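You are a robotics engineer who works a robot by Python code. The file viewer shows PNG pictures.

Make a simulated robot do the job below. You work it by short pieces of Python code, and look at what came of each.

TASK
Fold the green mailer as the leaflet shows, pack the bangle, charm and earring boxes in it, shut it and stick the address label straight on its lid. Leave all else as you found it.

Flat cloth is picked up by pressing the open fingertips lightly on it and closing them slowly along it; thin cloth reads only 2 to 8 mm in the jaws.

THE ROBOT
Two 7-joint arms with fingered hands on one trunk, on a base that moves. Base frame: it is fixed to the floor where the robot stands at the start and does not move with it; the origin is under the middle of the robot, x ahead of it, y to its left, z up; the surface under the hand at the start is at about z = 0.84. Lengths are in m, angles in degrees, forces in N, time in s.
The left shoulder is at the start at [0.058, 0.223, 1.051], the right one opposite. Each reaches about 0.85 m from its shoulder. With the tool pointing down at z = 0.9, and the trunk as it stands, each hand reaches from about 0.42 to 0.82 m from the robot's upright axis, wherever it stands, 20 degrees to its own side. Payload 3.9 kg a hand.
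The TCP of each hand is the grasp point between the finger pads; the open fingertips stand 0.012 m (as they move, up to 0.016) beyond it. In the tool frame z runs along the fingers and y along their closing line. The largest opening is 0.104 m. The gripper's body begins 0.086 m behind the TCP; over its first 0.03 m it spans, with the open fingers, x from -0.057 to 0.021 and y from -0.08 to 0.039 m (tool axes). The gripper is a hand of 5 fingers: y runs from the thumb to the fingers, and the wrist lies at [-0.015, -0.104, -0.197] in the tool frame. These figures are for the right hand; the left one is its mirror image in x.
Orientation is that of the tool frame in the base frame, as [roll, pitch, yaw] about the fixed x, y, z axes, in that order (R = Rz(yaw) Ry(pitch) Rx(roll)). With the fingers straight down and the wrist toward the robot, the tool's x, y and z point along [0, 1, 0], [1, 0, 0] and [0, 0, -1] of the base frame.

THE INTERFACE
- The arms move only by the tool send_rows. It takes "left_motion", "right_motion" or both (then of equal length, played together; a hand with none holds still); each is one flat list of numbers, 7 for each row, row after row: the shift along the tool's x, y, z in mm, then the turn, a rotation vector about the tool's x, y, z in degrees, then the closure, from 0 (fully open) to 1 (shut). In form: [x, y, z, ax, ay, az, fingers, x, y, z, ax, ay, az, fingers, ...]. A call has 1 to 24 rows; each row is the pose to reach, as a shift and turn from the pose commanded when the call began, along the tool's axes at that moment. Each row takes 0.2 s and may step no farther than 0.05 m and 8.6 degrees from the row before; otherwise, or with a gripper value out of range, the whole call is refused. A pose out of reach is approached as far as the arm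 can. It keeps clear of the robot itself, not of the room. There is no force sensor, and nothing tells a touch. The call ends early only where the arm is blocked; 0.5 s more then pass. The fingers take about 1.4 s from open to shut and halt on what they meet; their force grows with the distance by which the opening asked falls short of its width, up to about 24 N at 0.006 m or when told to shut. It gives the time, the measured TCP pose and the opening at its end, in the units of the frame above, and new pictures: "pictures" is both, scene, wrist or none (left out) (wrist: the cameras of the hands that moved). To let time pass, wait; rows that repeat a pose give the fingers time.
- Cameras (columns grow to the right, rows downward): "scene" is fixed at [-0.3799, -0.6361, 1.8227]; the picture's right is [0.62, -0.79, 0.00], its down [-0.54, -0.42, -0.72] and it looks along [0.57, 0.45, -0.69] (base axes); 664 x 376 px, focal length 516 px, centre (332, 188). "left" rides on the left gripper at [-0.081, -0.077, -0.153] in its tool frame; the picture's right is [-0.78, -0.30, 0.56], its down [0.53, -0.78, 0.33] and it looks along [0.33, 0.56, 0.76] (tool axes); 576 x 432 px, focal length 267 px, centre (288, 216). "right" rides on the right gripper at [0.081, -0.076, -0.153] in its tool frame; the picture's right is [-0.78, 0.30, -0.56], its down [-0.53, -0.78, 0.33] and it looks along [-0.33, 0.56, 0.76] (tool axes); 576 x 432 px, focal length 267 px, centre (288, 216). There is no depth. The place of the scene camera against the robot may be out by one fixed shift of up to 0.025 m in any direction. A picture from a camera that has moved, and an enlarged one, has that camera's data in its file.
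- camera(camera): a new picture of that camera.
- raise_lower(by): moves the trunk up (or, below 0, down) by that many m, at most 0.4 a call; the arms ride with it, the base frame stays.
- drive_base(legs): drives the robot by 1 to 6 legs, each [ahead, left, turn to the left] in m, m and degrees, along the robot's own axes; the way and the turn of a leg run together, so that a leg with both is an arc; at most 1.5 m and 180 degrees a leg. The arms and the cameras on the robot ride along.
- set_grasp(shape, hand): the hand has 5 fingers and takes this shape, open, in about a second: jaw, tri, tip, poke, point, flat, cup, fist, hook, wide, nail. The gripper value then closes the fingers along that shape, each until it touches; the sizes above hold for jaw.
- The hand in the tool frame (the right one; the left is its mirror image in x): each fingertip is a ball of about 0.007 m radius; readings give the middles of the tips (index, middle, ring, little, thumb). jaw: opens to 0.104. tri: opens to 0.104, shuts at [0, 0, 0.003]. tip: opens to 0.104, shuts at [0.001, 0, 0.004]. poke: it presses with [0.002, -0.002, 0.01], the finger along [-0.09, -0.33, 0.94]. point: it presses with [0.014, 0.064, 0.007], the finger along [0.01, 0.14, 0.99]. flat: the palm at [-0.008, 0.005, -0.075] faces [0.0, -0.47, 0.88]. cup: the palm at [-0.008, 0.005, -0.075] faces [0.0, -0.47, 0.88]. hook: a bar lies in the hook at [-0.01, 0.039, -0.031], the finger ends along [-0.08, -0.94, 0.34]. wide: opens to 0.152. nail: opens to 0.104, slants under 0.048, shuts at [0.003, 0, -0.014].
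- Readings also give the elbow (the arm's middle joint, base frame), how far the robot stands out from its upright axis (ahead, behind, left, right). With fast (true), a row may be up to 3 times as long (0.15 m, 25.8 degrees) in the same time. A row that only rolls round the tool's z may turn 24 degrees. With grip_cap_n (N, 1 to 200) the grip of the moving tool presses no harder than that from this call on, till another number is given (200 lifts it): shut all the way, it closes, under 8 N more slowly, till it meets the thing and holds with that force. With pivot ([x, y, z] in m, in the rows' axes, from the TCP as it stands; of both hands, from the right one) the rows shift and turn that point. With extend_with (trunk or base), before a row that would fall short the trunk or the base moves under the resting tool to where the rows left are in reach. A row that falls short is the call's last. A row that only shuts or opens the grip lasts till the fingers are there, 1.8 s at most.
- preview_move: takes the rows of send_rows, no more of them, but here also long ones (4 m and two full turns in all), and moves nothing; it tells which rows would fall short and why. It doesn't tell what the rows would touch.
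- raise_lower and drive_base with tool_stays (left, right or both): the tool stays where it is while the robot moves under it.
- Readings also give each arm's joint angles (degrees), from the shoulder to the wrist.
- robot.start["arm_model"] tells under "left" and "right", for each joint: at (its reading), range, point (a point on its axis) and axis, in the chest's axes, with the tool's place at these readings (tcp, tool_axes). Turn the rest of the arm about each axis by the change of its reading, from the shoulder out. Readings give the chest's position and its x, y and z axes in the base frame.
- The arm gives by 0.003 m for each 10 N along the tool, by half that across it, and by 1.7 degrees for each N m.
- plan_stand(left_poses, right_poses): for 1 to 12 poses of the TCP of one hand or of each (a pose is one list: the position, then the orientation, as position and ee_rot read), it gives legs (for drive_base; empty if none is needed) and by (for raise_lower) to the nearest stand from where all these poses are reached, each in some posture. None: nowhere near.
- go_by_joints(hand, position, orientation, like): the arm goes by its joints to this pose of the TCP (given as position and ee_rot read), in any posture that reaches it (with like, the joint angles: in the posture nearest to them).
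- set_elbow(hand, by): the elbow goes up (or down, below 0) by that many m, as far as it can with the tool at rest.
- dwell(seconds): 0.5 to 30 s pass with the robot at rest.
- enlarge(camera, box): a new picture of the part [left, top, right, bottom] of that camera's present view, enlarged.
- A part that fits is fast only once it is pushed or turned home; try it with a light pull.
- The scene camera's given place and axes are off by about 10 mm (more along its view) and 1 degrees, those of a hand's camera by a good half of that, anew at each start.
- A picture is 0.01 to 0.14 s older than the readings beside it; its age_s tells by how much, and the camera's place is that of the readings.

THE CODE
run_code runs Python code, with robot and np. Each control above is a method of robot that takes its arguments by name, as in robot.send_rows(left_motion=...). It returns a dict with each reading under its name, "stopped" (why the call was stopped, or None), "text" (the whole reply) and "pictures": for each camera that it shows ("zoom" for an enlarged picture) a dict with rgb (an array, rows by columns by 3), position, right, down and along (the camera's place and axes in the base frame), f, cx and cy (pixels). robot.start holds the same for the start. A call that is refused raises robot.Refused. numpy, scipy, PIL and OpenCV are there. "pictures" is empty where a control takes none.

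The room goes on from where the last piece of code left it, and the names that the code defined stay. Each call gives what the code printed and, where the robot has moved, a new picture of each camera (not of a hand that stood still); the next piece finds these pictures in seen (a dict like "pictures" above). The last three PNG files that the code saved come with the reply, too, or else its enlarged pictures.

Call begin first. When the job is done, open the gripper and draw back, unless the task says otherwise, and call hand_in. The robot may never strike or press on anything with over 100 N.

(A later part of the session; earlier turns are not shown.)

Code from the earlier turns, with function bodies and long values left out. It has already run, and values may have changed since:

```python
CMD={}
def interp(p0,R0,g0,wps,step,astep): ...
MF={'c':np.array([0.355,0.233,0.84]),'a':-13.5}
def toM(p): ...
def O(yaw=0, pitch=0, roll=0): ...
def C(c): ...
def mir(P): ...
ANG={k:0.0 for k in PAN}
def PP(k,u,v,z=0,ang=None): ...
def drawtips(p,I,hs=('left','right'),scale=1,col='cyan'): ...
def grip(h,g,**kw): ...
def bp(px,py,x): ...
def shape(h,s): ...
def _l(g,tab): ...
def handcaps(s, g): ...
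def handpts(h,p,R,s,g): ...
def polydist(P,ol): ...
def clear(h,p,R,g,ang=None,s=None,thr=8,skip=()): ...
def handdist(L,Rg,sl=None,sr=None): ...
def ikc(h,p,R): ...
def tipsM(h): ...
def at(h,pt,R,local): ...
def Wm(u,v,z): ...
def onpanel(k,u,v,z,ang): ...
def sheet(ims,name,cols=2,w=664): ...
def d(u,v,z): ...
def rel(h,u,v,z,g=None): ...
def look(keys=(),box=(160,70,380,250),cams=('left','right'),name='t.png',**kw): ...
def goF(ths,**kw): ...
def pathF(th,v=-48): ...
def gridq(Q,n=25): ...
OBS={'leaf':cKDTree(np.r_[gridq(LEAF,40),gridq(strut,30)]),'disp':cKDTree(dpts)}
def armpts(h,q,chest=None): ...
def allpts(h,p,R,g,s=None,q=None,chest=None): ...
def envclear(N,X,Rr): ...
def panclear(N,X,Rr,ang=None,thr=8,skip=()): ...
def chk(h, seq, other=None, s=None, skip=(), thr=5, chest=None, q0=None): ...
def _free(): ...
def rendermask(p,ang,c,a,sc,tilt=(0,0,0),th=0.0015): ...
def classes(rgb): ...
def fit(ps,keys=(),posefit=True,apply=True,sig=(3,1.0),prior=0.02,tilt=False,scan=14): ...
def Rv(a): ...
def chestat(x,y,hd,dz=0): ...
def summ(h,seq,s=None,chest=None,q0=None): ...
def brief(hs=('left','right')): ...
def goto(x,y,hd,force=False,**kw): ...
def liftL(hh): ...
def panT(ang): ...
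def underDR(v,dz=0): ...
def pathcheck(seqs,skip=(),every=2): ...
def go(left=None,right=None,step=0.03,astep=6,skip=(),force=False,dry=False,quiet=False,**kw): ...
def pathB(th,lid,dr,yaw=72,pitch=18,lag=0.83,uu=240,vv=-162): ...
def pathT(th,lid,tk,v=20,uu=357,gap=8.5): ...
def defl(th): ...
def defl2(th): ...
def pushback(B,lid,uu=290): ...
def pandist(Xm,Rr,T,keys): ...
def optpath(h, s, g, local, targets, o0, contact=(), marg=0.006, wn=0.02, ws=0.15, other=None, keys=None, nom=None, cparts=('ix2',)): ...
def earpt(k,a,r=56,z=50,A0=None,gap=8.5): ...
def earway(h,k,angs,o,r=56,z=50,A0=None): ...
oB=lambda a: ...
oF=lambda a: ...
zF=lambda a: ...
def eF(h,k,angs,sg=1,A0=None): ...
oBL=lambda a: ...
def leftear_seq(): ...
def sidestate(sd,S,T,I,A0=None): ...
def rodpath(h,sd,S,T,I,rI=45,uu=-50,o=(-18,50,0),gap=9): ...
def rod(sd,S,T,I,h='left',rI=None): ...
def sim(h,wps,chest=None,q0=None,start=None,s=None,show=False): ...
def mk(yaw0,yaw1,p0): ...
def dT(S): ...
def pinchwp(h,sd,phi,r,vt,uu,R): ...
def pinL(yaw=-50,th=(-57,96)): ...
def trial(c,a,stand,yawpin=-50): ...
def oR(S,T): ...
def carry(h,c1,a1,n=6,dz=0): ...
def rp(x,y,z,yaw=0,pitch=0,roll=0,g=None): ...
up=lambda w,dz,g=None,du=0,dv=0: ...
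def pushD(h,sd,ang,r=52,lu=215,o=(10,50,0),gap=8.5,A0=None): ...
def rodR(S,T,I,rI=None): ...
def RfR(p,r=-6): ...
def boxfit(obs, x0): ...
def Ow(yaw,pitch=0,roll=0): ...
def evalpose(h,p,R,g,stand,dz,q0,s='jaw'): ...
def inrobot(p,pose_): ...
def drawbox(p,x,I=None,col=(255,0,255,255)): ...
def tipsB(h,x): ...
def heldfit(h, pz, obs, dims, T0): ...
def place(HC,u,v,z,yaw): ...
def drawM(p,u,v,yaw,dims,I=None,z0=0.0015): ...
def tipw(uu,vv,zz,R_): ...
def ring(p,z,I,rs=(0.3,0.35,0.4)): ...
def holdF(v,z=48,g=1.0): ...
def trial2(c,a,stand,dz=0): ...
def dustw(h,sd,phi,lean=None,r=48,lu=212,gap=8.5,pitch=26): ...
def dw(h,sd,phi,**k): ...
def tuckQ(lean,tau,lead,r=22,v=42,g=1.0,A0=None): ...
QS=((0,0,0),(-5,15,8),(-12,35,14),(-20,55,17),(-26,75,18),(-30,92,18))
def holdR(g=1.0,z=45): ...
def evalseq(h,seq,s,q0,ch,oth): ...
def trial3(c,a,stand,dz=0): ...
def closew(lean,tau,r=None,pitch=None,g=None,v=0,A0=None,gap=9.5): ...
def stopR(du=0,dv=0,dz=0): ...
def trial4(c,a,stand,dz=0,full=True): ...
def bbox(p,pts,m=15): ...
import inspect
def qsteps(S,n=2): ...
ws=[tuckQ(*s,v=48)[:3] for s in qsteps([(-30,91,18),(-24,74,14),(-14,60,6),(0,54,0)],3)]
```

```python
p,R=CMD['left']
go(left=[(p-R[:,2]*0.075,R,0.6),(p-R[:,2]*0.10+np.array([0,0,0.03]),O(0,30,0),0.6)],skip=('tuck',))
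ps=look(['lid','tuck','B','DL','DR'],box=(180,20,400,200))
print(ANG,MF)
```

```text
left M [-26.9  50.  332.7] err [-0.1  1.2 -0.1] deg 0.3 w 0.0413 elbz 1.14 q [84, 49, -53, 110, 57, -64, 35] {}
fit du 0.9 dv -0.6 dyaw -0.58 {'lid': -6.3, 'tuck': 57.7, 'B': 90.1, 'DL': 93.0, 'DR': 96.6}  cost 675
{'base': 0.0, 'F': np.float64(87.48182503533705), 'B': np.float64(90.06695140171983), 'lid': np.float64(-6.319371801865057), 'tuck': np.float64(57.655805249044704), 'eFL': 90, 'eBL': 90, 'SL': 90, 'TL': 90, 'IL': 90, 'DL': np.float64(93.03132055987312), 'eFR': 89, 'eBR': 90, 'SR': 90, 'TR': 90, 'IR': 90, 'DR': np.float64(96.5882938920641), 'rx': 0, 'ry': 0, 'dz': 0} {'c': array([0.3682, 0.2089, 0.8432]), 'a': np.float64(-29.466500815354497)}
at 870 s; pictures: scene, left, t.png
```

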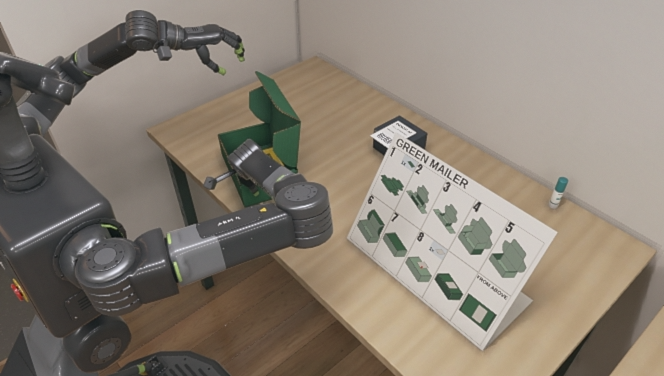

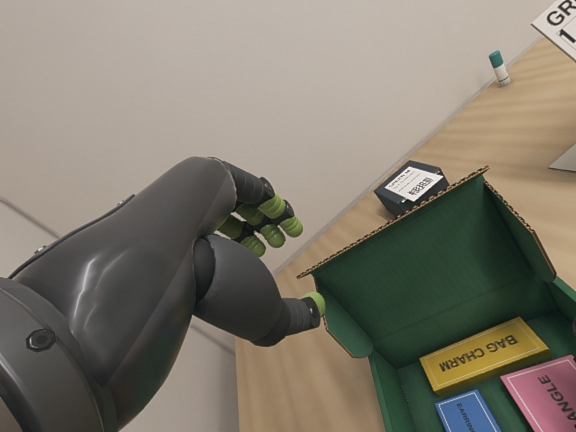

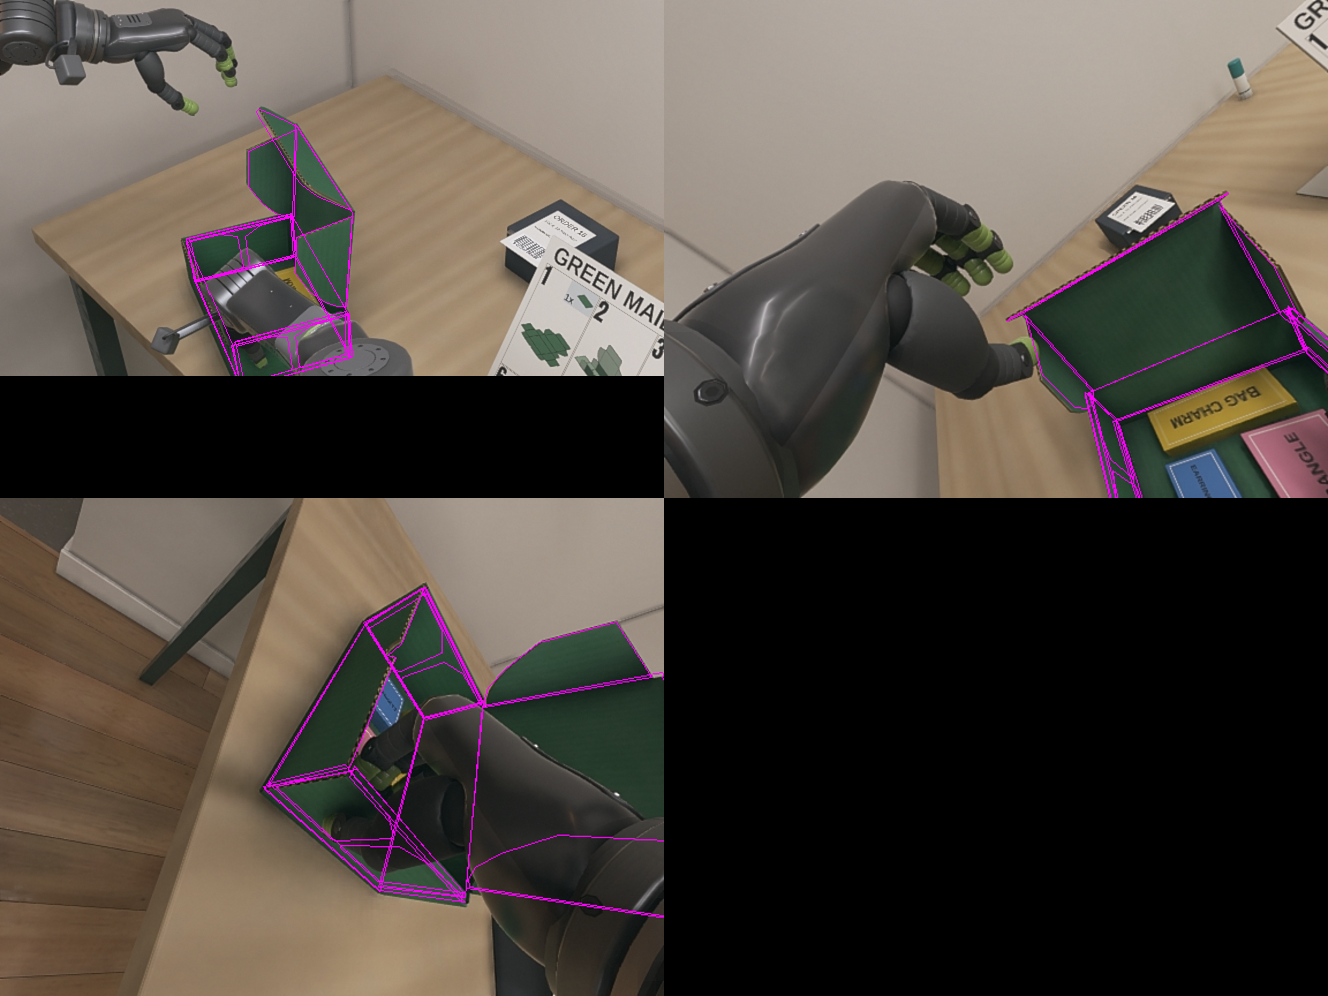

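```python
MF['c']=np.array([0.3665,0.2125,0.8432]); MF['a']=-28.3; ANG['B']=88; ANG['lid']=-4
p,R=CMD['right']
go(right=[(p+np.array([0,0,0.005]),R,1.0)],skip='all',quiet=True)
grip('right',0.7)
p,R=CMD['right']
path=[(p+d(0,0,55),R,0.7),(p+d(0,-60,75),R,0.7)]
print(go(right=path,dry=True))
go(right=path,skip=('IR','SR','TR','eFR'))
ps=look(['lid','tuck','B','DL','DR','F'],box=(180,40,360,220))
print(ANG,MF)
```

```text
True
right M [ -49.7 -174.2  121.2] err [-3.1  0.6  0.2] deg 0.3 w 0.0313 elbz 1.21 q [102, 38, -103, 113, 75, -45, 8] {}
fit du 8.3 dv -5.1 dyaw -4.72 {'lid': -4.3, 'tuck': 57.0, 'B': 88.2, 'DL': 90.7, 'DR': 96.5, 'F': 100.9}  cost 776
{'base': 0.0, 'F': np.float64(100.92660639511314), 'B': np.float64(88.1978735152415), 'lid': np.float64(-4.293196984291703), 'tuck': np.float64(57.01591116918643), 'eFL': 90, 'eBL': 90, 'SL': 90, 'TL': 90, 'IL': 90, 'DL': np.float64(90.6831292807512), 'eFR': 89, 'eBR': 90, 'SR': 90, 'TR': 90, 'IR': 90, 'DR': np.float64(96.47572724464516), 'rx': 0, 'ry': 0, 'dz': 0} {'c': array([0.3714, 0.2041, 0.8432]), 'a': np.float64(-33.01558665798942)}
at 874 s; pictures: scene, right, t.png
```

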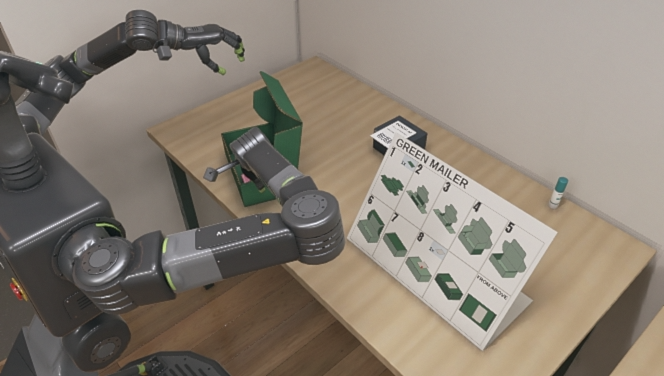

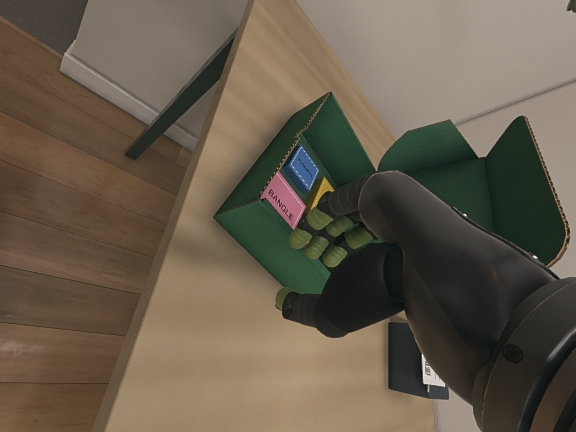

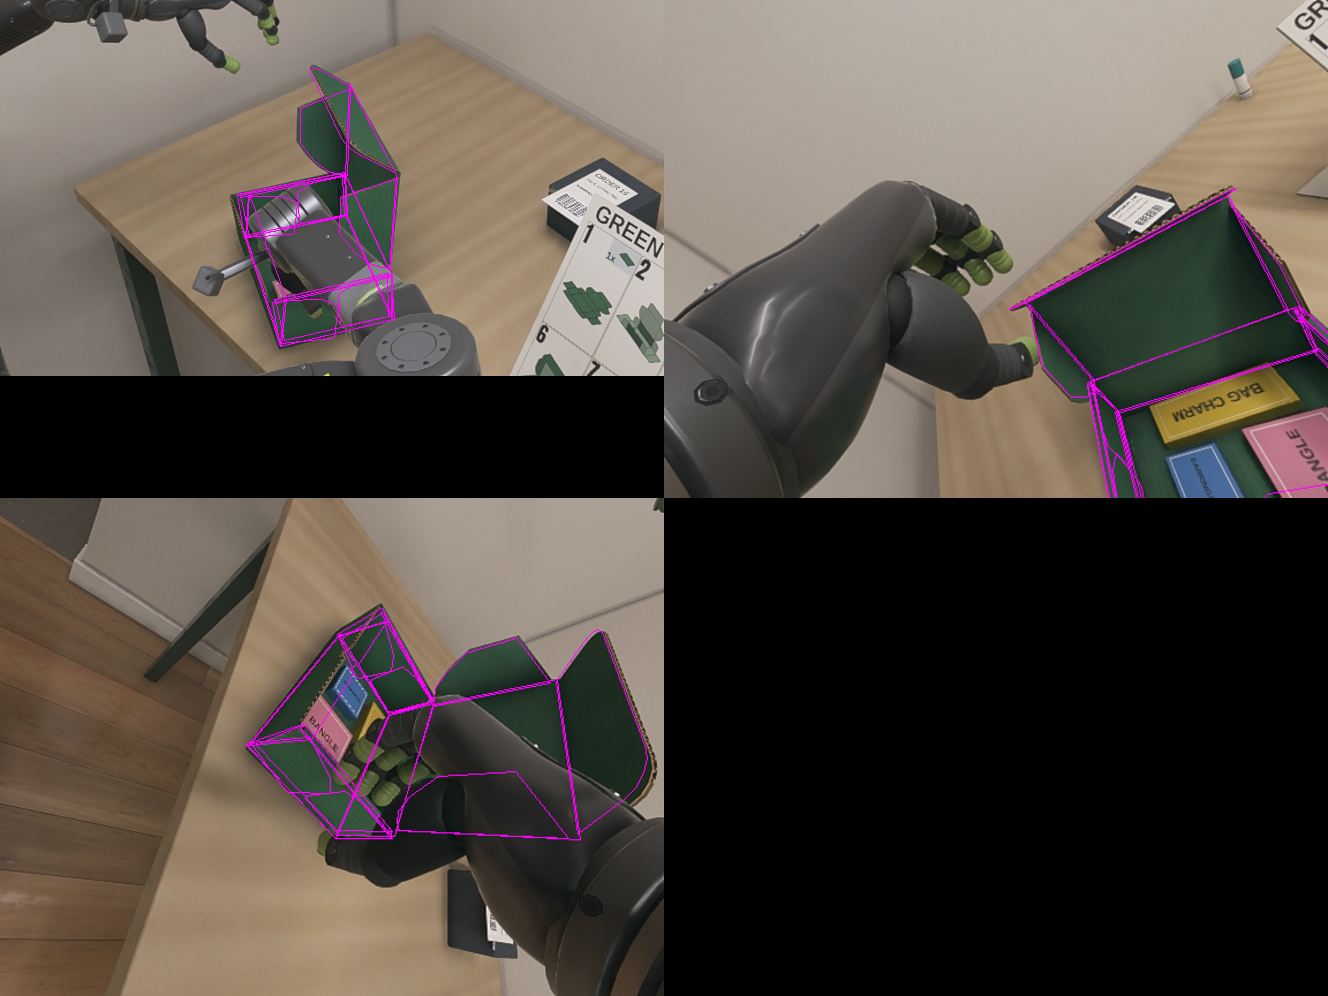

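```python
ANG['F']=88; ANG['DL']=91.5
fit(ps,['lid','tuck']); print(MF)
w=stopR(); print(np.round(toM(w[0])*1000), w[0])
print(OBS)
path=[(Wm(-30,-190,125),O(90,0,0),0.0),(w[0]+d(25,-90,60),w[1],0.0),(w[0]+d(25,-20,15),w[1],0.0),w]
q=sim('right',path,s='point',show=True)
chk('right',[('stop',*w,ANG)],s='point',q0=q)
```

```text
fit du -0.1 dv -1.1 dyaw 1.08 {'lid': -4.0, 'tuck': 56.9}  cost 775
{'c': array([0.3707, 0.2033, 0.8432]), 'a': np.float64(-31.93973869209093)}
[104. -90.  24.] [0.4116 0.0723 0.867 ]
{'leaf': <scipy.spatial._ckdtree.cKDTree object at 0x7fcb1e607bc0>, 'disp': <scipy.spatial._ckdtree.cKDTree object at 0x7fcb1e607c30>, 'glue': <scipy.spatial._ckdtree.cKDTree object at 0x7fcb1e6d7a00>}
[-40, -178, 123] [102, 39, -102, 111, 82, -45, 5]
[-35, -184, 124] [101, 40, -101, 109, 88, -46, 3]
[-30, -190, 125] [100, 41, -100, 106, 94, -47, 0]
[2, -188, 117] [96, 41, -97, 98, 100, -47, -11]
[34, -186, 109] [92, 40, -94, 89, 107, -49, -21]
[65, -184, 100] [88, 38, -90, 79, 113, -52, -32]
[97, -182, 92] [85, 34, -87, 67, 118, -56, -41]
[129, -180, 84] [83, 29, -83, 52, 123, -62, -51]
[129, -156, 69] [82, 24, -83, 47, 123, -62, -53]
[129, -133, 54] [81, 18, -83, 40, 123, -62, -56]
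[129, -110, 39] [80, 12, -82, 30, 124, -63, -60]
[116, -100, 31] [80, 12, -83, 34, 123, -60, -57]
[104, -90, 24] [79, 12, -84, 37, 122, -57, -55]
err 0 margin 28 j6min 45 dq 15 {'leaf': 21} [79, 12, -84, 37, 122, -57, -55]
stop [104, -90, 24] {'B': ('th2', 1, 'out')} {'leaf': (54, 'wrist')} other (268, 'palm', 'ix2') q [79, 12, -84, 37, 122, -57, -55]
at 874 s; pictures: none, as the robot has not moved
```

```python
path=[(Wm(-30,-180,125),O(60,0,0),0.0),(Wm(70,-178,75),O(50,0,0),0.0),(Wm(130,-150,45),O(60,4,5),0.0),(w[0]+d(25,-20,10),O(82,8,10),0.0),w]
seq=interp(*CMD['right'],0.0,path,0.025,7)
q=chk('right',[(i,*x,ANG) for i,x in enumerate(seq)],s='point',thr=25)
```

```text
0 [-42, -173, 122] {} {} other (208, 'palm', 'th2') q [102, 38, -103, 113, 73, -46, 16] 
1 [-39, -175, 122] {} {} other (209, 'palm', 'th2') q [101, 38, -102, 114, 71, -48, 23] 
2 [-37, -176, 123] {} {} other (208, 'palm', 'th2') q [101, 38, -101, 114, 69, -50, 31] 
3 [-35, -177, 124] {} {} other (202, 'cam', 'cam') q [101, 38, -101, 114, 67, -52, 38] 
4 [-32, -179, 124] {} {} other (191, 'cam', 'cam') q [101, 38, -100, 114, 66, -54, 45] 
5 [-30, -180, 125] {} {} other (181, 'cam', 'cam') q [100, 38, -100, 114, 65, -57, 51] 
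6 [-10, -180, 115] {'DR': ('ix1', 14, 'out')} {} other (186, 'cam', 'cam') q [99, 38, -100, 110, 65, -56, 51] 
7 [10, -179, 105] {'eBR': ('ix2', 22, 'out'), 'SR': ('ix2', 19, 'in'), 'TR': ('ix2', 18, 'out'), 'IR': ('ix2', 19, 'in'), 'DR': ('ix2', 7, 'out')} {} other (194, 'cam', 'cam') q [98, 37, -101, 107, 64, -54, 50] 
8 [30, -179, 95] {'B': ('ix2', 20, 'in'), 'lid': ('ix2', 19, 'in'), 'eBR': ('ix2', 11, 'out'), 'SR': ('ix2', 9, 'in'), 'TR': ('ix2', 8, 'out'), 'IR': ('ix2', 10, 'in'), 'DR': ('ix2', 4, 'out')} {} other (204, 'cam', 'cam') q [97, 37, -101, 103, 64, -53, 49] 
9 [50, -178, 85] {'B': ('ix2', -2, 'in'), 'lid': ('ix2', 2, 'in'), 'eBR': ('ix2', 1, 'out'), 'SR': ('ix2', -1, 'in'), 'TR': ('ix2', -1, 'out'), 'IR': ('ix2', 2, 'in'), 'DR': ('ix2', 2, 'out')} {} other (215, 'cam', 'cam') q [96, 36, -102, 100, 64, -52, 49] 
10 [70, -178, 75] {'B': ('ix2', 12, 'out'), 'lid': ('ix0', 10, 'out'), 'eBR': ('ix2', 12, 'out'), 'SR': ('ix2', 13, 'out'), 'TR': ('ix2', 16, 'out'), 'IR': ('ix2', 18, 'in'), 'DR': ('ix0', 10, 'out')} {} other (222, 'cam', 'th2') q [95, 35, -102, 95, 64, -51, 48] 
11 [90, -169, 65] {'B': ('th2', 17, 'out'), 'lid': ('th2', 17, 'out'), 'eBR': ('th2', 19, 'out'), 'SR': ('th2', 16, 'out'), 'TR': ('th2', 18, 'out'), 'IR': ('th2', 23, 'in'), 'DR': ('th2', 17, 'out')} {} other (230, 'cam', 'th2') q [92, 34, -101, 89, 68, -45, 38] 
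12 [110, -159, 55] {'B': ('th2', 24, 'out'), 'eBR': ('th2', 25, 'out'), 'SR': ('th2', 24, 'out')} {} other (240, 'cam', 'th2') q [90, 33, -100, 82, 76, -40, 27] 
13 [130, -150, 45] {} {} other (252, 'cam', 'ix2') q [86, 31, -96, 73, 85, -38, 12] 
14 [130, -140, 42] {} {} other (258, 'cam', 'ix2') q [83, 29, -92, 68, 93, -39, -3] 
15 [129, -130, 39] {} {} other (264, 'cam', 'ix2') q [80, 26, -87, 62, 100, -43, -16] 
16 [129, -120, 37] {} {'leaf': (51, 'wrist')} other (269, 'cam', 'ix2') q [78, 23, -82, 55, 106, -47, -29] 
17 [129, -110, 34] {} {'leaf': (39, 'wrist')} other (273, 'cam', 'ix2') q [77, 18, -78, 45, 111, -53, -42] 
18 [116, -100, 29] {'B': ('th2', 15, 'out'), 'lid': ('th2', 19, 'out'), 'eBR': ('th1', 22, 'in'), 'SR': ('th0', 24, 'out'), 'DR': ('th1', 23, 'in')} {'leaf': (45, 'wrist')} other (271, 'cam', 'ix2') q [77, 15, -77, 41, 113, -56, -48] 
19 [104, -90, 24] {'B': ('th2', 1, 'out'), 'lid': ('ix0', 7, 'out'), 'eBR': ('th0', 12, 'in'), 'SR': ('th0', 14, 'in'), 'TR': ('th0', 17, 'in'), 'IR': ('th0', 18, 'in'), 'DR': ('th0', 14, 'out')} {'leaf': (54, 'wrist')} other (268, 'palm', 'ix2') q [76, 12, -76, 37, 114, -60, -54]
at 874 s; pictures: none, as the robot has not moved
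```

```python
go(right=[(Wm(-35,-200,130),O(60,0,0),0.7)])
shape('right','point')
path=[(Wm(70,-200,80),O(50,0,0),0.0),(Wm(130,-160,48),O(60,4,5),0.0),(w[0]+d(25,-20,10),O(82,8,10),0.0),(w[0]+d(12,0,2),w[1],0.0)]
go(right=path)
print(tipsM('right'))
ps=look(['lid','tuck'],box=(180,40,360,220))
```

```text
right M [ -35.8 -200.5  130.8] err [-0.8 -0.5  0.8] deg 0.2 w 0.0313 elbz 1.21 q [104, 41, -101, 118, 68, -57, 52] {}
near {('right', 'leaf'): (39, 'wrist', 10)}
right M [117.  -88.8  27.1] err [1.  0.7 1.3] deg 0.2 w 0.0957 elbz 1.09 q [79, 10, -77, 31, 116, -62, -56] {'leaf': (47, 'wrist')}
[[ 100.8  -28.1   38. ]
 [ 137.2 -102.6   80. ]
 [ 152.4 -104.3   83.1]
 [ 164.7 -105.3   83.2]
 [ 103.3  -62.6   60.7]]
fit du -0.3 dv 0.6 dyaw 0.59 {'lid': -5.6, 'tuck': 61.0}  cost 1406
at 881 s; pictures: scene, right, t.png
```

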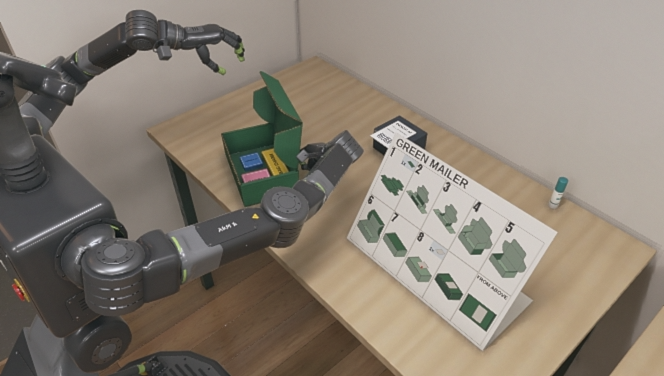

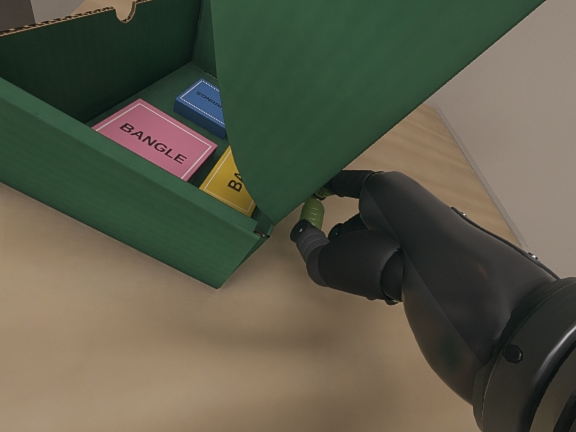

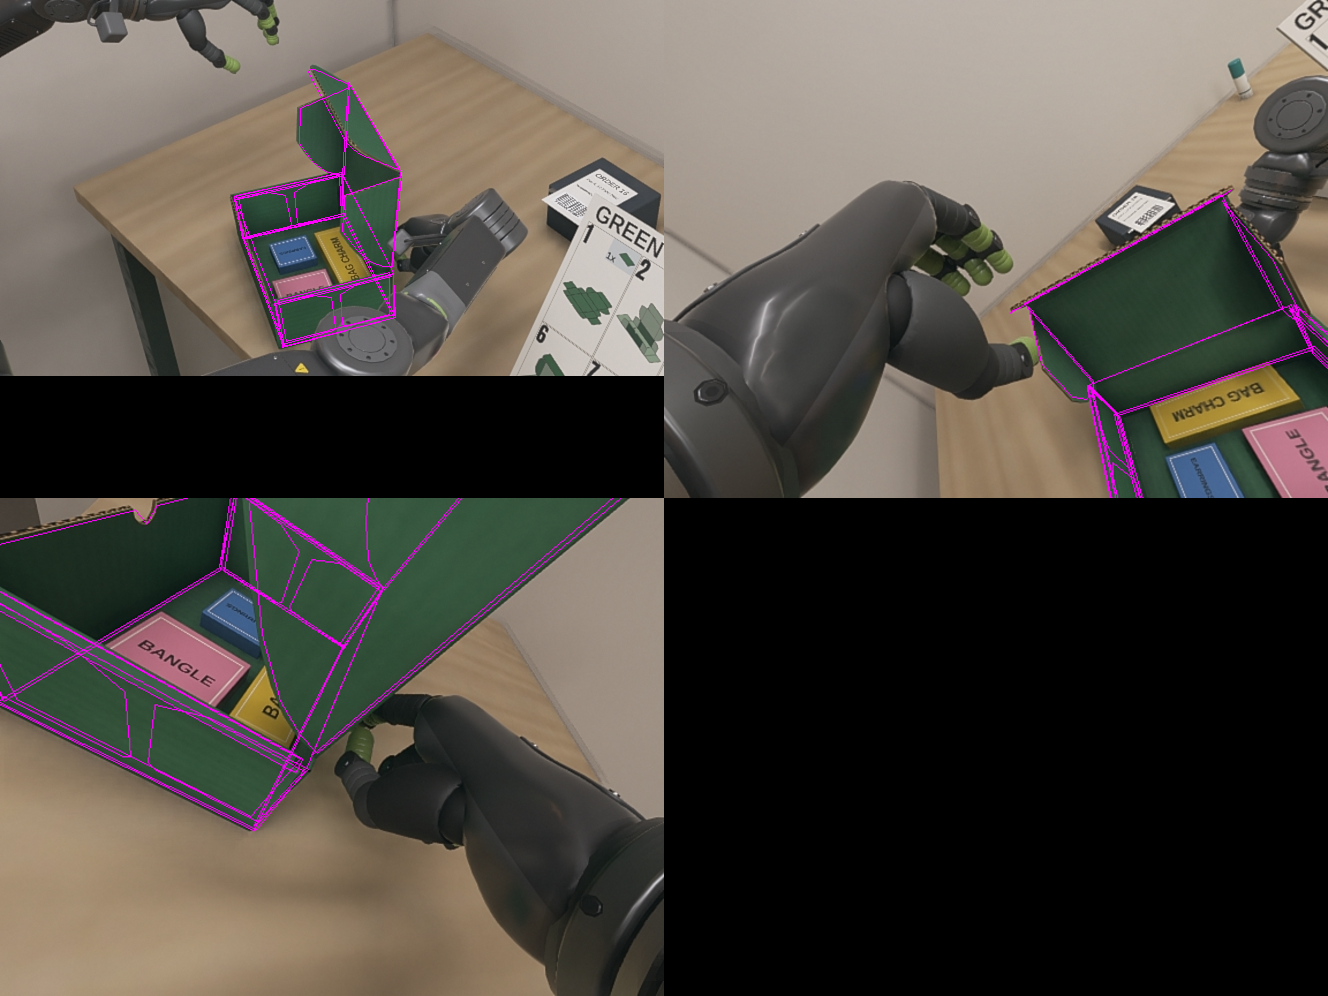

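```python
ANG['tuck']=58; ANG['lid']=-4.5
for dv in (0,14,24):
    w=stopR(dv=dv); chk('right',[(dv,*w,ANG)],s='point',thr=15)
w=stopR(dv=14)
CS2=((-6,58),(6,68),(18,82),(30,94),(42,103),(52,107),(60,108),(66,108),(71,106))
q=chk('left',[(s,*closew(*s)) for s in CS2],other=(*w,'point'),thr=12)
for s in CS2:
    A=closew(*s)[3]; print(s,'tip',np.round(onpanel('tuck',380,0,0,A),1),'crease',np.round(onpanel('tuck',306,0,0,A),1))
print(np.round(onpanel('F',-150,0,0,ANG),1))
```

```text
0 [104, -90, 24] {'B': ('th2', 1, 'out'), 'lid': ('ix0', 7, 'out'), 'eBR': ('th0', 12, 'in'), 'SR': ('th0', 14, 'in'), 'DR': ('th0', 14, 'out')} {'leaf': (54, 'wrist')} other (267, 'palm', 'ix2') q [78, 12, -77, 37, 116, -60, -54] 
14 [104, -76, 24] {'B': ('th2', 1, 'out'), 'lid': ('ix0', 7, 'out'), 'DR': ('th0', 14, 'in')} {} other (257, 'cam', 'ix2') q [78, 8, -77, 31, 116, -61, -56] 
24 [104, -66, 24] {'B': ('th2', 1, 'out'), 'lid': ('ix0', 7, 'out')} {} other (250, 'cam', 'ix2') q [79, 5, -77, 26, 116, -62, -58] 
(-6, 58) [117, 0, 279] {'tuck': ('th2', 0, 'out')} {} other (155, 'th2', 'palm') q [94, 14, -61, 59, 63, -72, 15] 
(6, 68) [74, 0, 262] {'tuck': ('th2', 0, 'out')} {} other (146, 'ix2', 'palm') q [90, 22, -61, 75, 62, -75, 22] 
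(18, 82) [40, 0, 232] {'tuck': ('th2', 0, 'out')} {} other (118, 'ix2', 'palm') q [85, 29, -61, 87, 60, -75, 27] 
(30, 94) [17, 0, 199] {'tuck': ('th2', 0, 'out')} {} other (94, 'ix2', 'palm') q [81, 33, -61, 94, 58, -73, 30] 
(42, 103) [2, 0, 171] {'tuck': ('th2', 0, 'out')} {} other (83, 'ix2', 'palm') q [75, 37, -61, 102, 52, -68, 34] 
(52, 107) [-7, 0, 149] {'tuck': ('th2', 0, 'out')} {} other (78, 'ix2', 'palm') q [70, 40, -62, 106, 47, -64, 37] 
(60, 108) [-13, 0, 132] {'lid': ('th1', 11, 'in'), 'tuck': ('th2', 0, 'out')} {} other (73, 'ix2', 'ix0') q [66, 42, -62, 109, 42, -60, 39] 
(66, 108) [-16, 0, 119] {'lid': ('th1', 8, 'in'), 'tuck': ('th2', 0, 'out')} {} other (69, 'ix2', 'ix0') q [63, 43, -62, 110, 38, -57, 41] 
(71, 106) [-19, 0, 107] {'F': ('th2', 4, 'in'), 'lid': ('th1', 6, 'in'), 'tuck': ('th2', 0, 'out')} {} other (64, 'ix2', 'ix0') q [62, 44, -62, 110, 36, -56, 41] 
(-6, 58) tip [ 36.9   0.  273.7] crease [ 95.2   0.  228.1]
(6, 68) tip [ -7.3   0.  248.5] crease [ 63.8   0.  228.1]
(18, 82) tip [-39.7   0.  208.8] crease [ 33.1   0.  221.6]
(30, 94) tip [-56.9   0.  167.5] crease [  4.5   0.  208.9]
(42, 103) tip [-63.3   0.  129.8] crease [-20.9   0.  190.4]
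(52, 107) tip [-65.2   0.  102.2] crease [-38.7   0.  171.3]
(60, 108) tip [-65.8   0.   81.6] crease [-50.4   0.  154. ]
(66, 108) tip [-65.3   0.   66.4] crease [-57.5   0.  140. ]
(71, 106) tip [-66.2   0.   53.9] crease [-62.3   0.  127.8]
[-79.5   0.   73. ]
at 881 s; pictures: none, as the robot has not moved
```

```python
w=stopR(dv=14,du=0.5)
go(right=[up(w,0,du=10),w],step=0.01,skip=('B',))
print(tipsM('right'))
c0=closew(-5,58)[:3]
path=[(Wm(0,20,350),O(0,12,0),0.0),up(c0,35),up(c0,8)]
go(left=path)
print(tipsM('left'))
ps=look(['lid','tuck'],box=(180,20,380,220))
```

```text
right M [104.8 -74.4  23.6] err [ 0.3  1.1 -0.2] deg 0.2 w 0.0957 elbz 1.08 q [79, 9, -79, 32, 118, -60, -55] {'leaf': (65, 'wrist')}
[[ 88.7 -13.6  34.5]
 [125.1 -88.1  76.5]
 [140.3 -89.8  79.6]
 [152.5 -90.8  79.7]
 [ 91.2 -48.1  57.2]]
left M [113.1   3.  288.7] err [-0.7  3.   2. ] deg 0.3 w 0.0964 elbz 1.19 q [97, 15, -64, 60, 66, -72, 16] {}
[[170.5  -3.9 293.4]
 [171.6  14.  293.1]
 [171.6  31.2 296.8]
 [166.8  45.9 315.5]
 [ 53.7   3.2 280. ]]
fit du 1.6 dv -1.3 dyaw -0.11 {'lid': -4.0, 'tuck': 56.7}  cost 1536
at 884 s; pictures: scene, right, left, t.png
```

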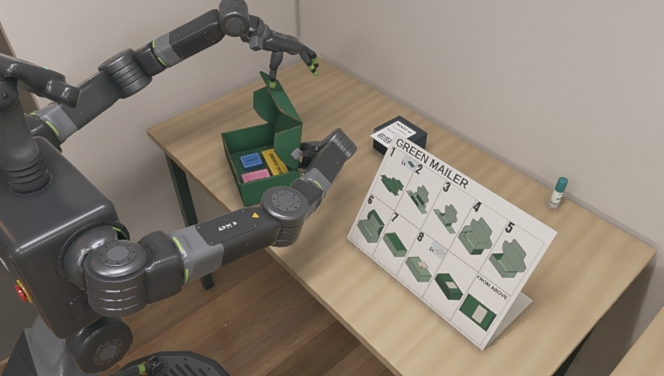

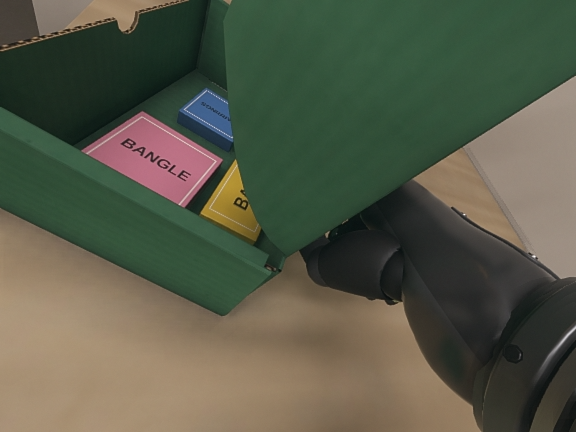

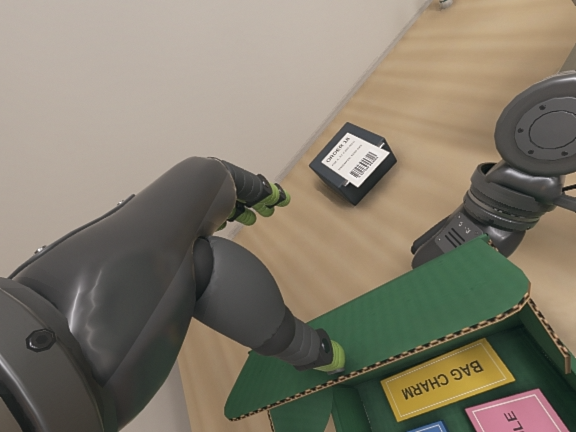

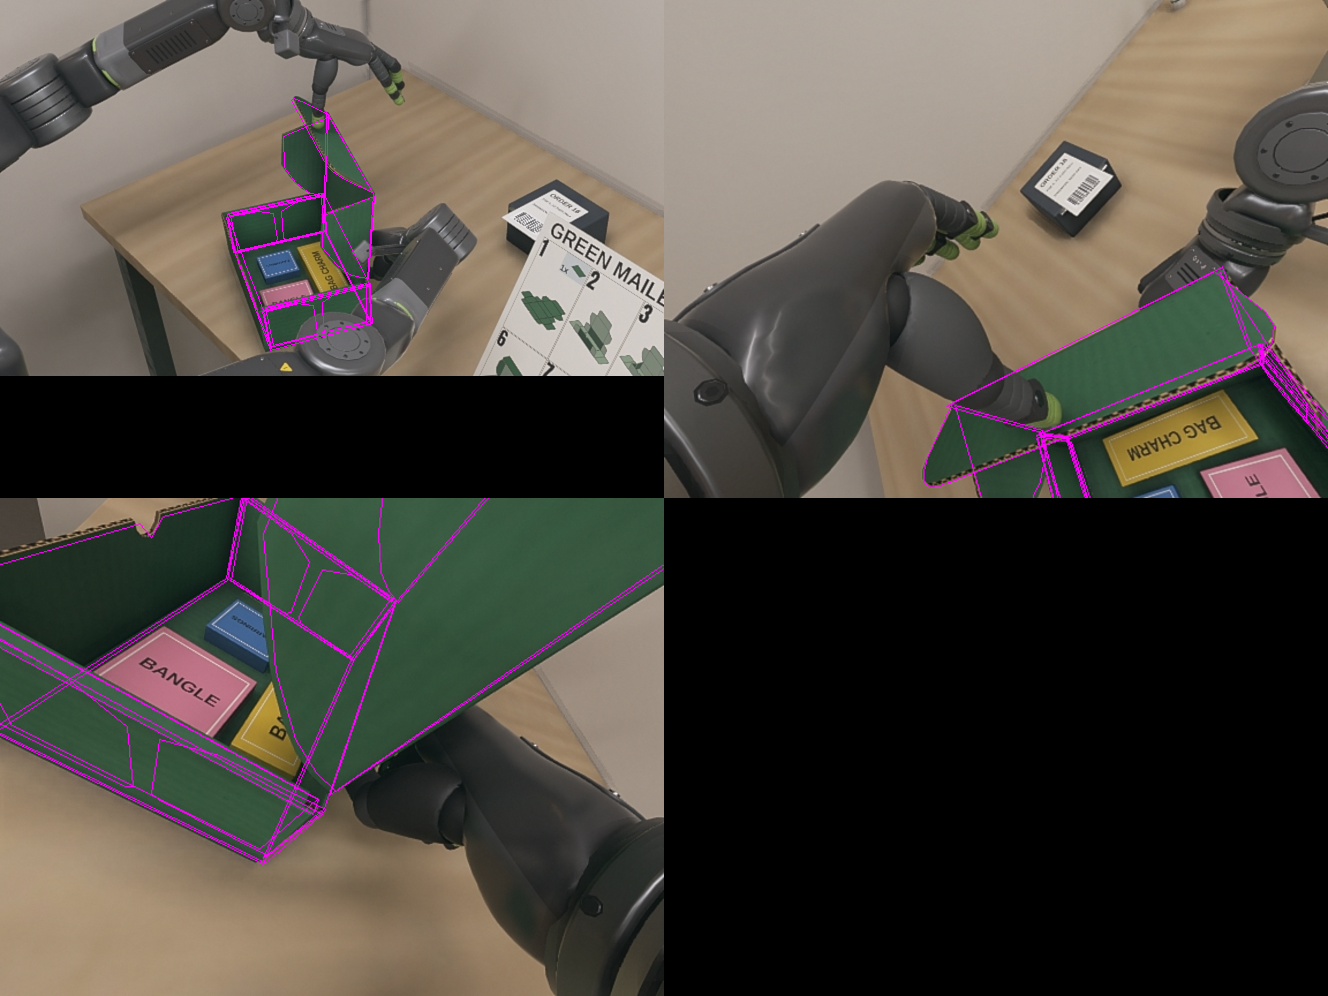

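```python
S=[(-4,57),(8,66),(18,77),(30,90)]
ws=[closew(*S[0])[:3]]+[closew(*s)[:3] for s in qsteps(S,3)]
go(left=ws,step=0.012,astep=3,skip='all')
ANG['lid']=30+2; ANG['tuck']=90
print(tipsM('left'))
ps=look(['lid','tuck'],box=(180,60,360,220))
```

```text
left M [ 17.4   1.1 203.2] err [1.8 1.1 0.6] deg 0.4 w 0.0941 elbz 1.12 q [84, 33, -64, 93, 60, -73, 31] {}
[[ 74.8  -5.6 207.7]
 [ 75.8  12.3 207.4]
 [ 75.8  29.5 211. ]
 [ 71.   44.3 229.7]
 [-37.5   0.2 194.2]]
fit du -6.8 dv 1.2 dyaw 0.36 {'lid': 27.1, 'tuck': 96.3}  cost 802
at 891 s; pictures: scene, left, t.png
```

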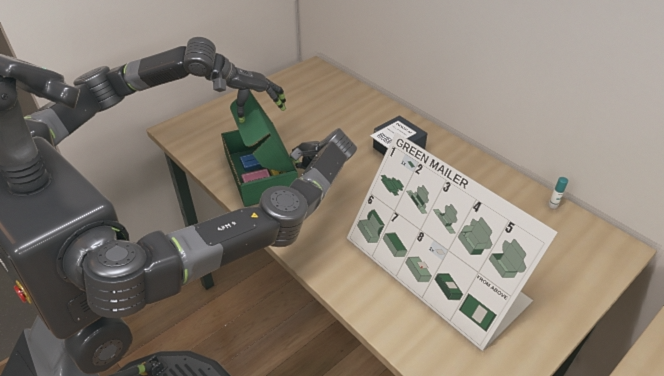

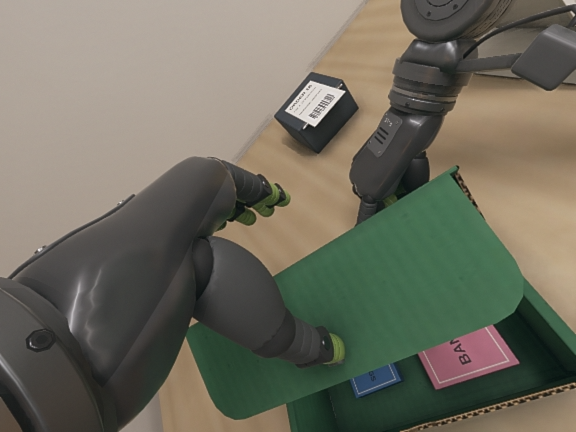

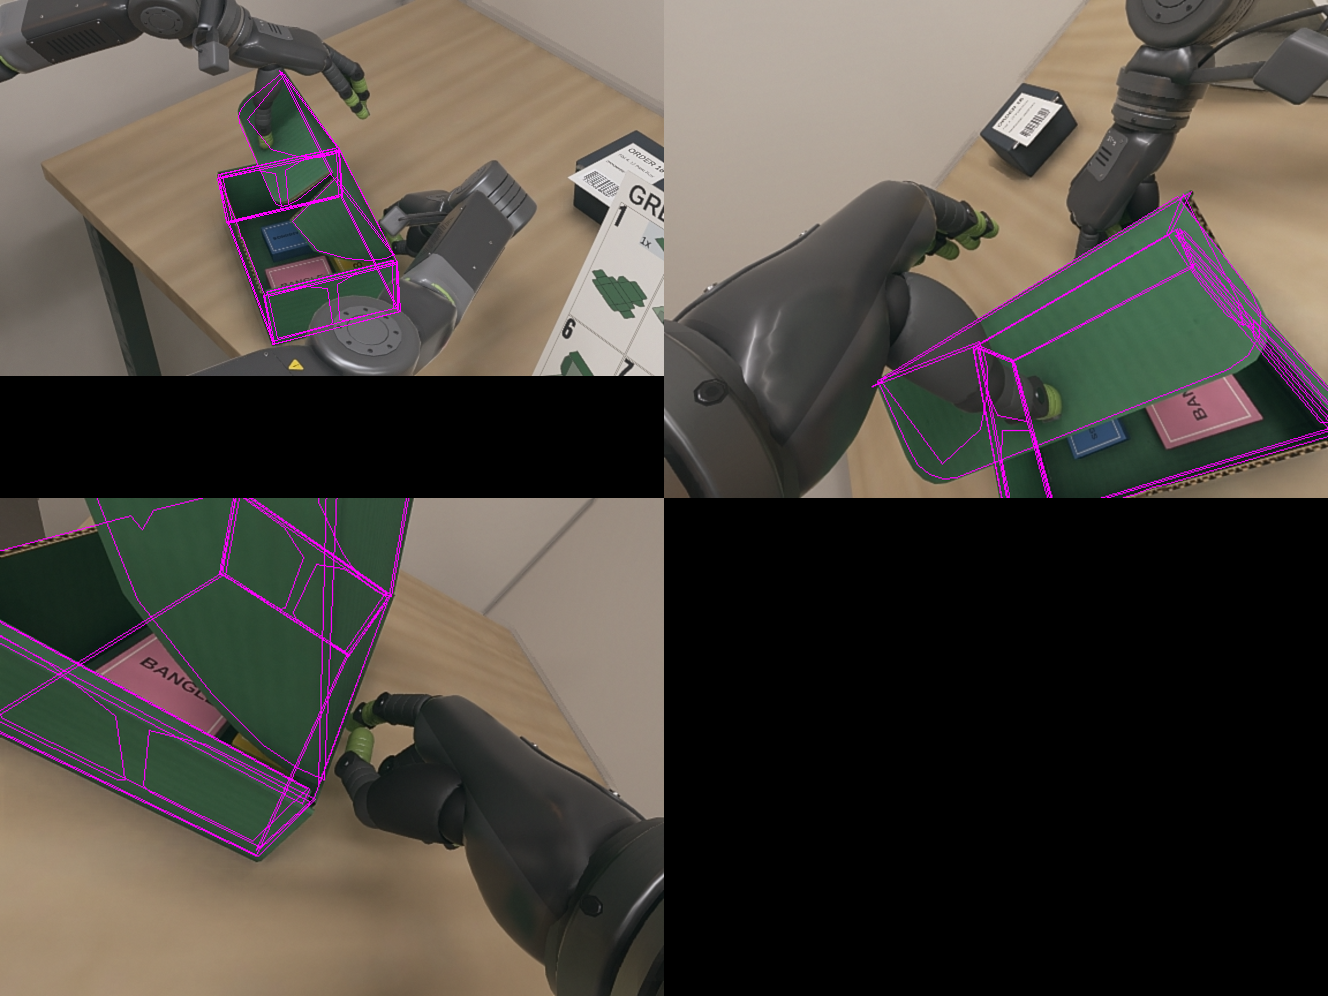

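```python
MF['c']=MF['c']+d(2.5,0,0); ANG['B']=89; ANG['F']=86
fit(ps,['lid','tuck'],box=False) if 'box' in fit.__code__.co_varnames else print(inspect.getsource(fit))
def thumbon(A=None):
    A=A or ANG; t=tipsM('left')[4]; c=onpanel('tuck',306,0,0,A); e=onpanel('tuck',380,0,0,A); a=(e-c)/74
    r=(t-c)@a; n=(t-c)-r*a; n[1]=0; return round(r,1),round(np.linalg.norm(n),1),np.round(e,1)
print(thumbon(), ANG['lid'],ANG['tuck'])
```

```text
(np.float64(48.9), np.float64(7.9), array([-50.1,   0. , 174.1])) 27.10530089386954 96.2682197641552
at 891 s; pictures: none, as the robot has not moved
```

```python
fit(ps,['lid','tuck'],posefit=False); print(thumbon())
S=[(29,93),(38,99),(46,103)]
ws=[closew(*s,r=48)[:3] for s in qsteps(S,3)]
print([np.round(toM(w[0])*1000) for w in ws])
go(left=ws,step=0.012,astep=3,skip='all')
ANG['lid']=46+1; ANG['tuck']=103
print(tipsM('left'))
ps=look(['lid','tuck'],box=(200,90,320,220),posefit=False); print(thumbon())
```

```text
fit  {'lid': 26.9, 'tuck': 96.0}  cost 818
(np.float64(49.4), np.float64(7.7), array([-50. ,   0. , 174.7]))
[array([ 13.,  -0., 196.]), array([  9.,  -0., 189.]), array([  4.,  -0., 182.]), array([  1.,  -0., 175.]), array([ -2.,  -0., 169.]), array([ -5.,   0., 163.])]
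left M [ -3.4   0.1 163.9] err [1.6 0.1 1.3] deg 0.3 w 0.094 elbz 1.09 q [76, 40, -64, 105, 51, -66, 37] {}
[[ 53.4  -6.6 173.8]
 [ 54.4  11.3 173.6]
 [ 54.1  28.5 177.2]
 [ 47.5  43.3 195.4]
 [-58.9   0.3 149.7]]
fit  {'lid': 45.2, 'tuck': 101.9}  cost 579
(np.float64(48.7), np.float64(6.7), array([-67.4,   0. , 125. ]))
at 894 s; pictures: scene, left, t.png
```

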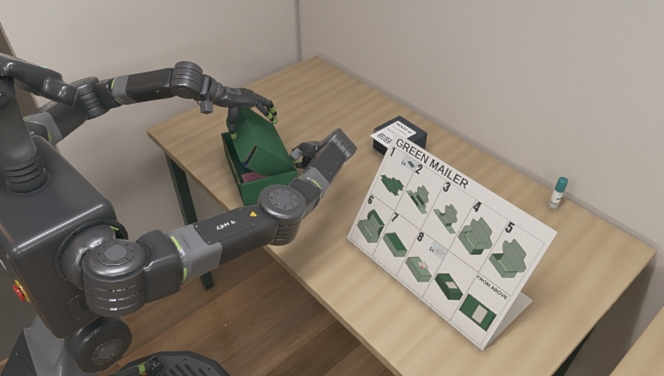

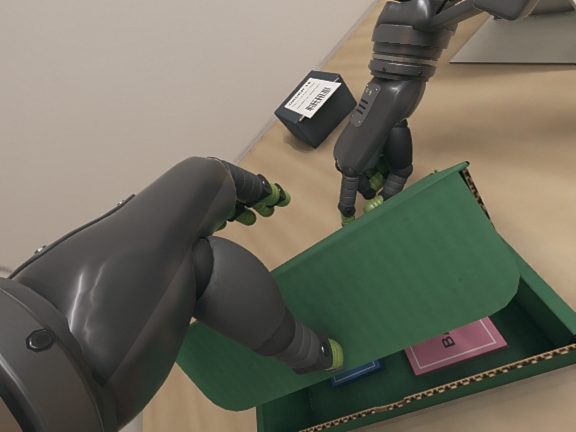

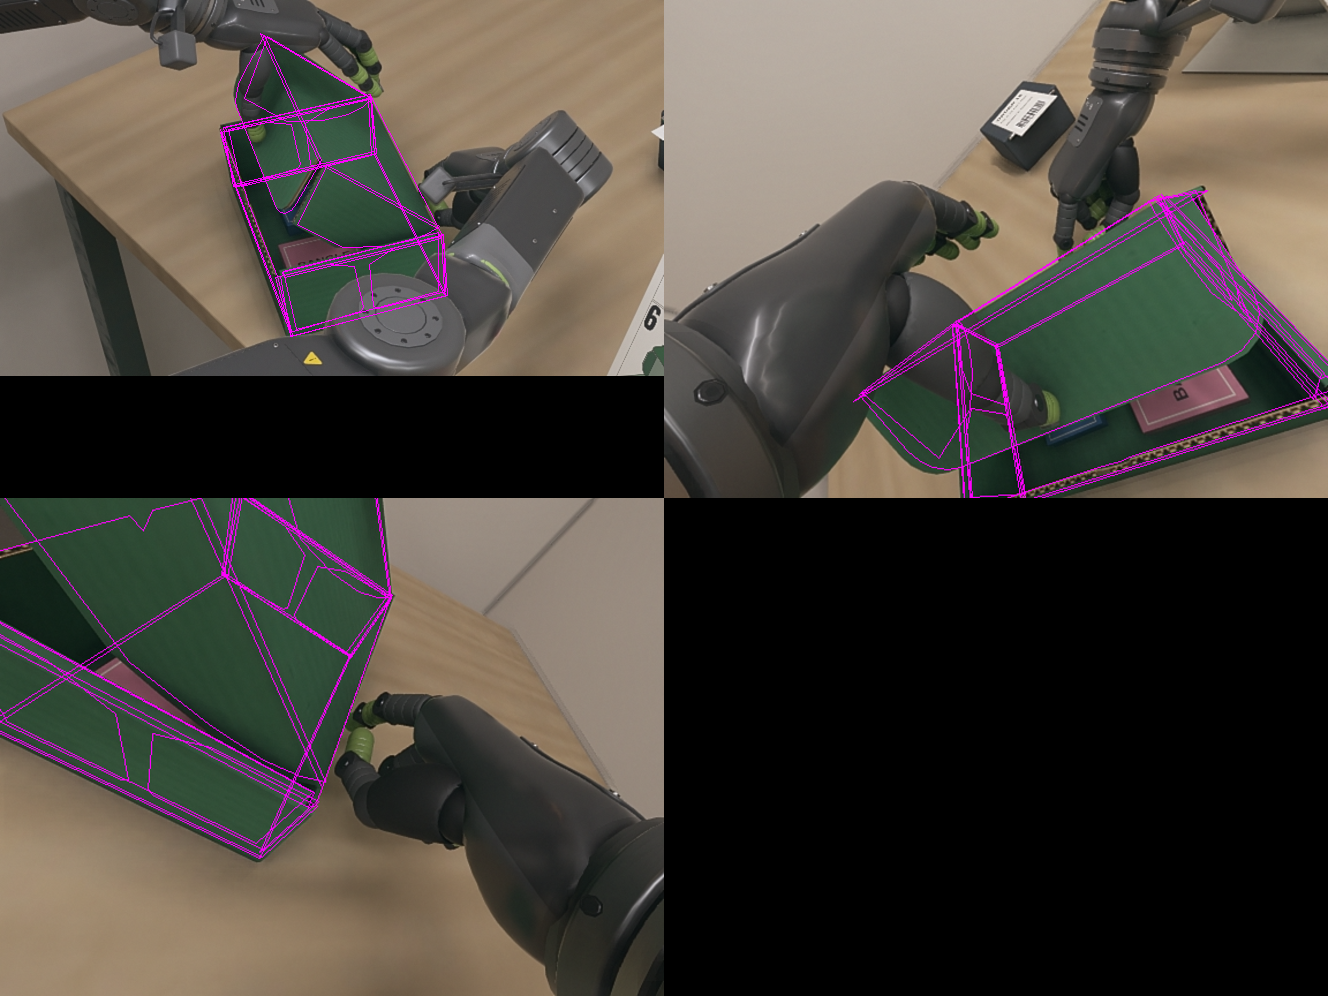

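```python
S=[(46,103),(53,105),(59,106)]
ws=[closew(*s,r=46,gap=8.5)[:3] for s in qsteps(S,3)]
go(left=ws,step=0.012,astep=3,skip='all')
ANG['lid']=59; ANG['tuck']=106
print(tipsM('left'))
ps=look(['lid','tuck'],box=(200,90,320,220),posefit=False); print(thumbon())
```

```text
left M [-14.2   1.  134.6] err [0.  1.  0.6] deg 0.4 w 0.094 elbz 1.07 q [70, 43, -64, 110, 43, -60, 41] {}
[[ 41.6  -5.9 148.8]
 [ 42.7  12.  148.7]
 [ 42.2  29.1 152.4]
 [ 35.8  43.9 170.3]
 [-68.5   1.5 116.2]]
fit  {'lid': 37.0, 'tuck': 95.2}  cost 1396
(np.float64(99.5), np.float64(24.6), array([-65.6,   0. , 151.5]))
at 898 s; pictures: scene, left, t.png
```

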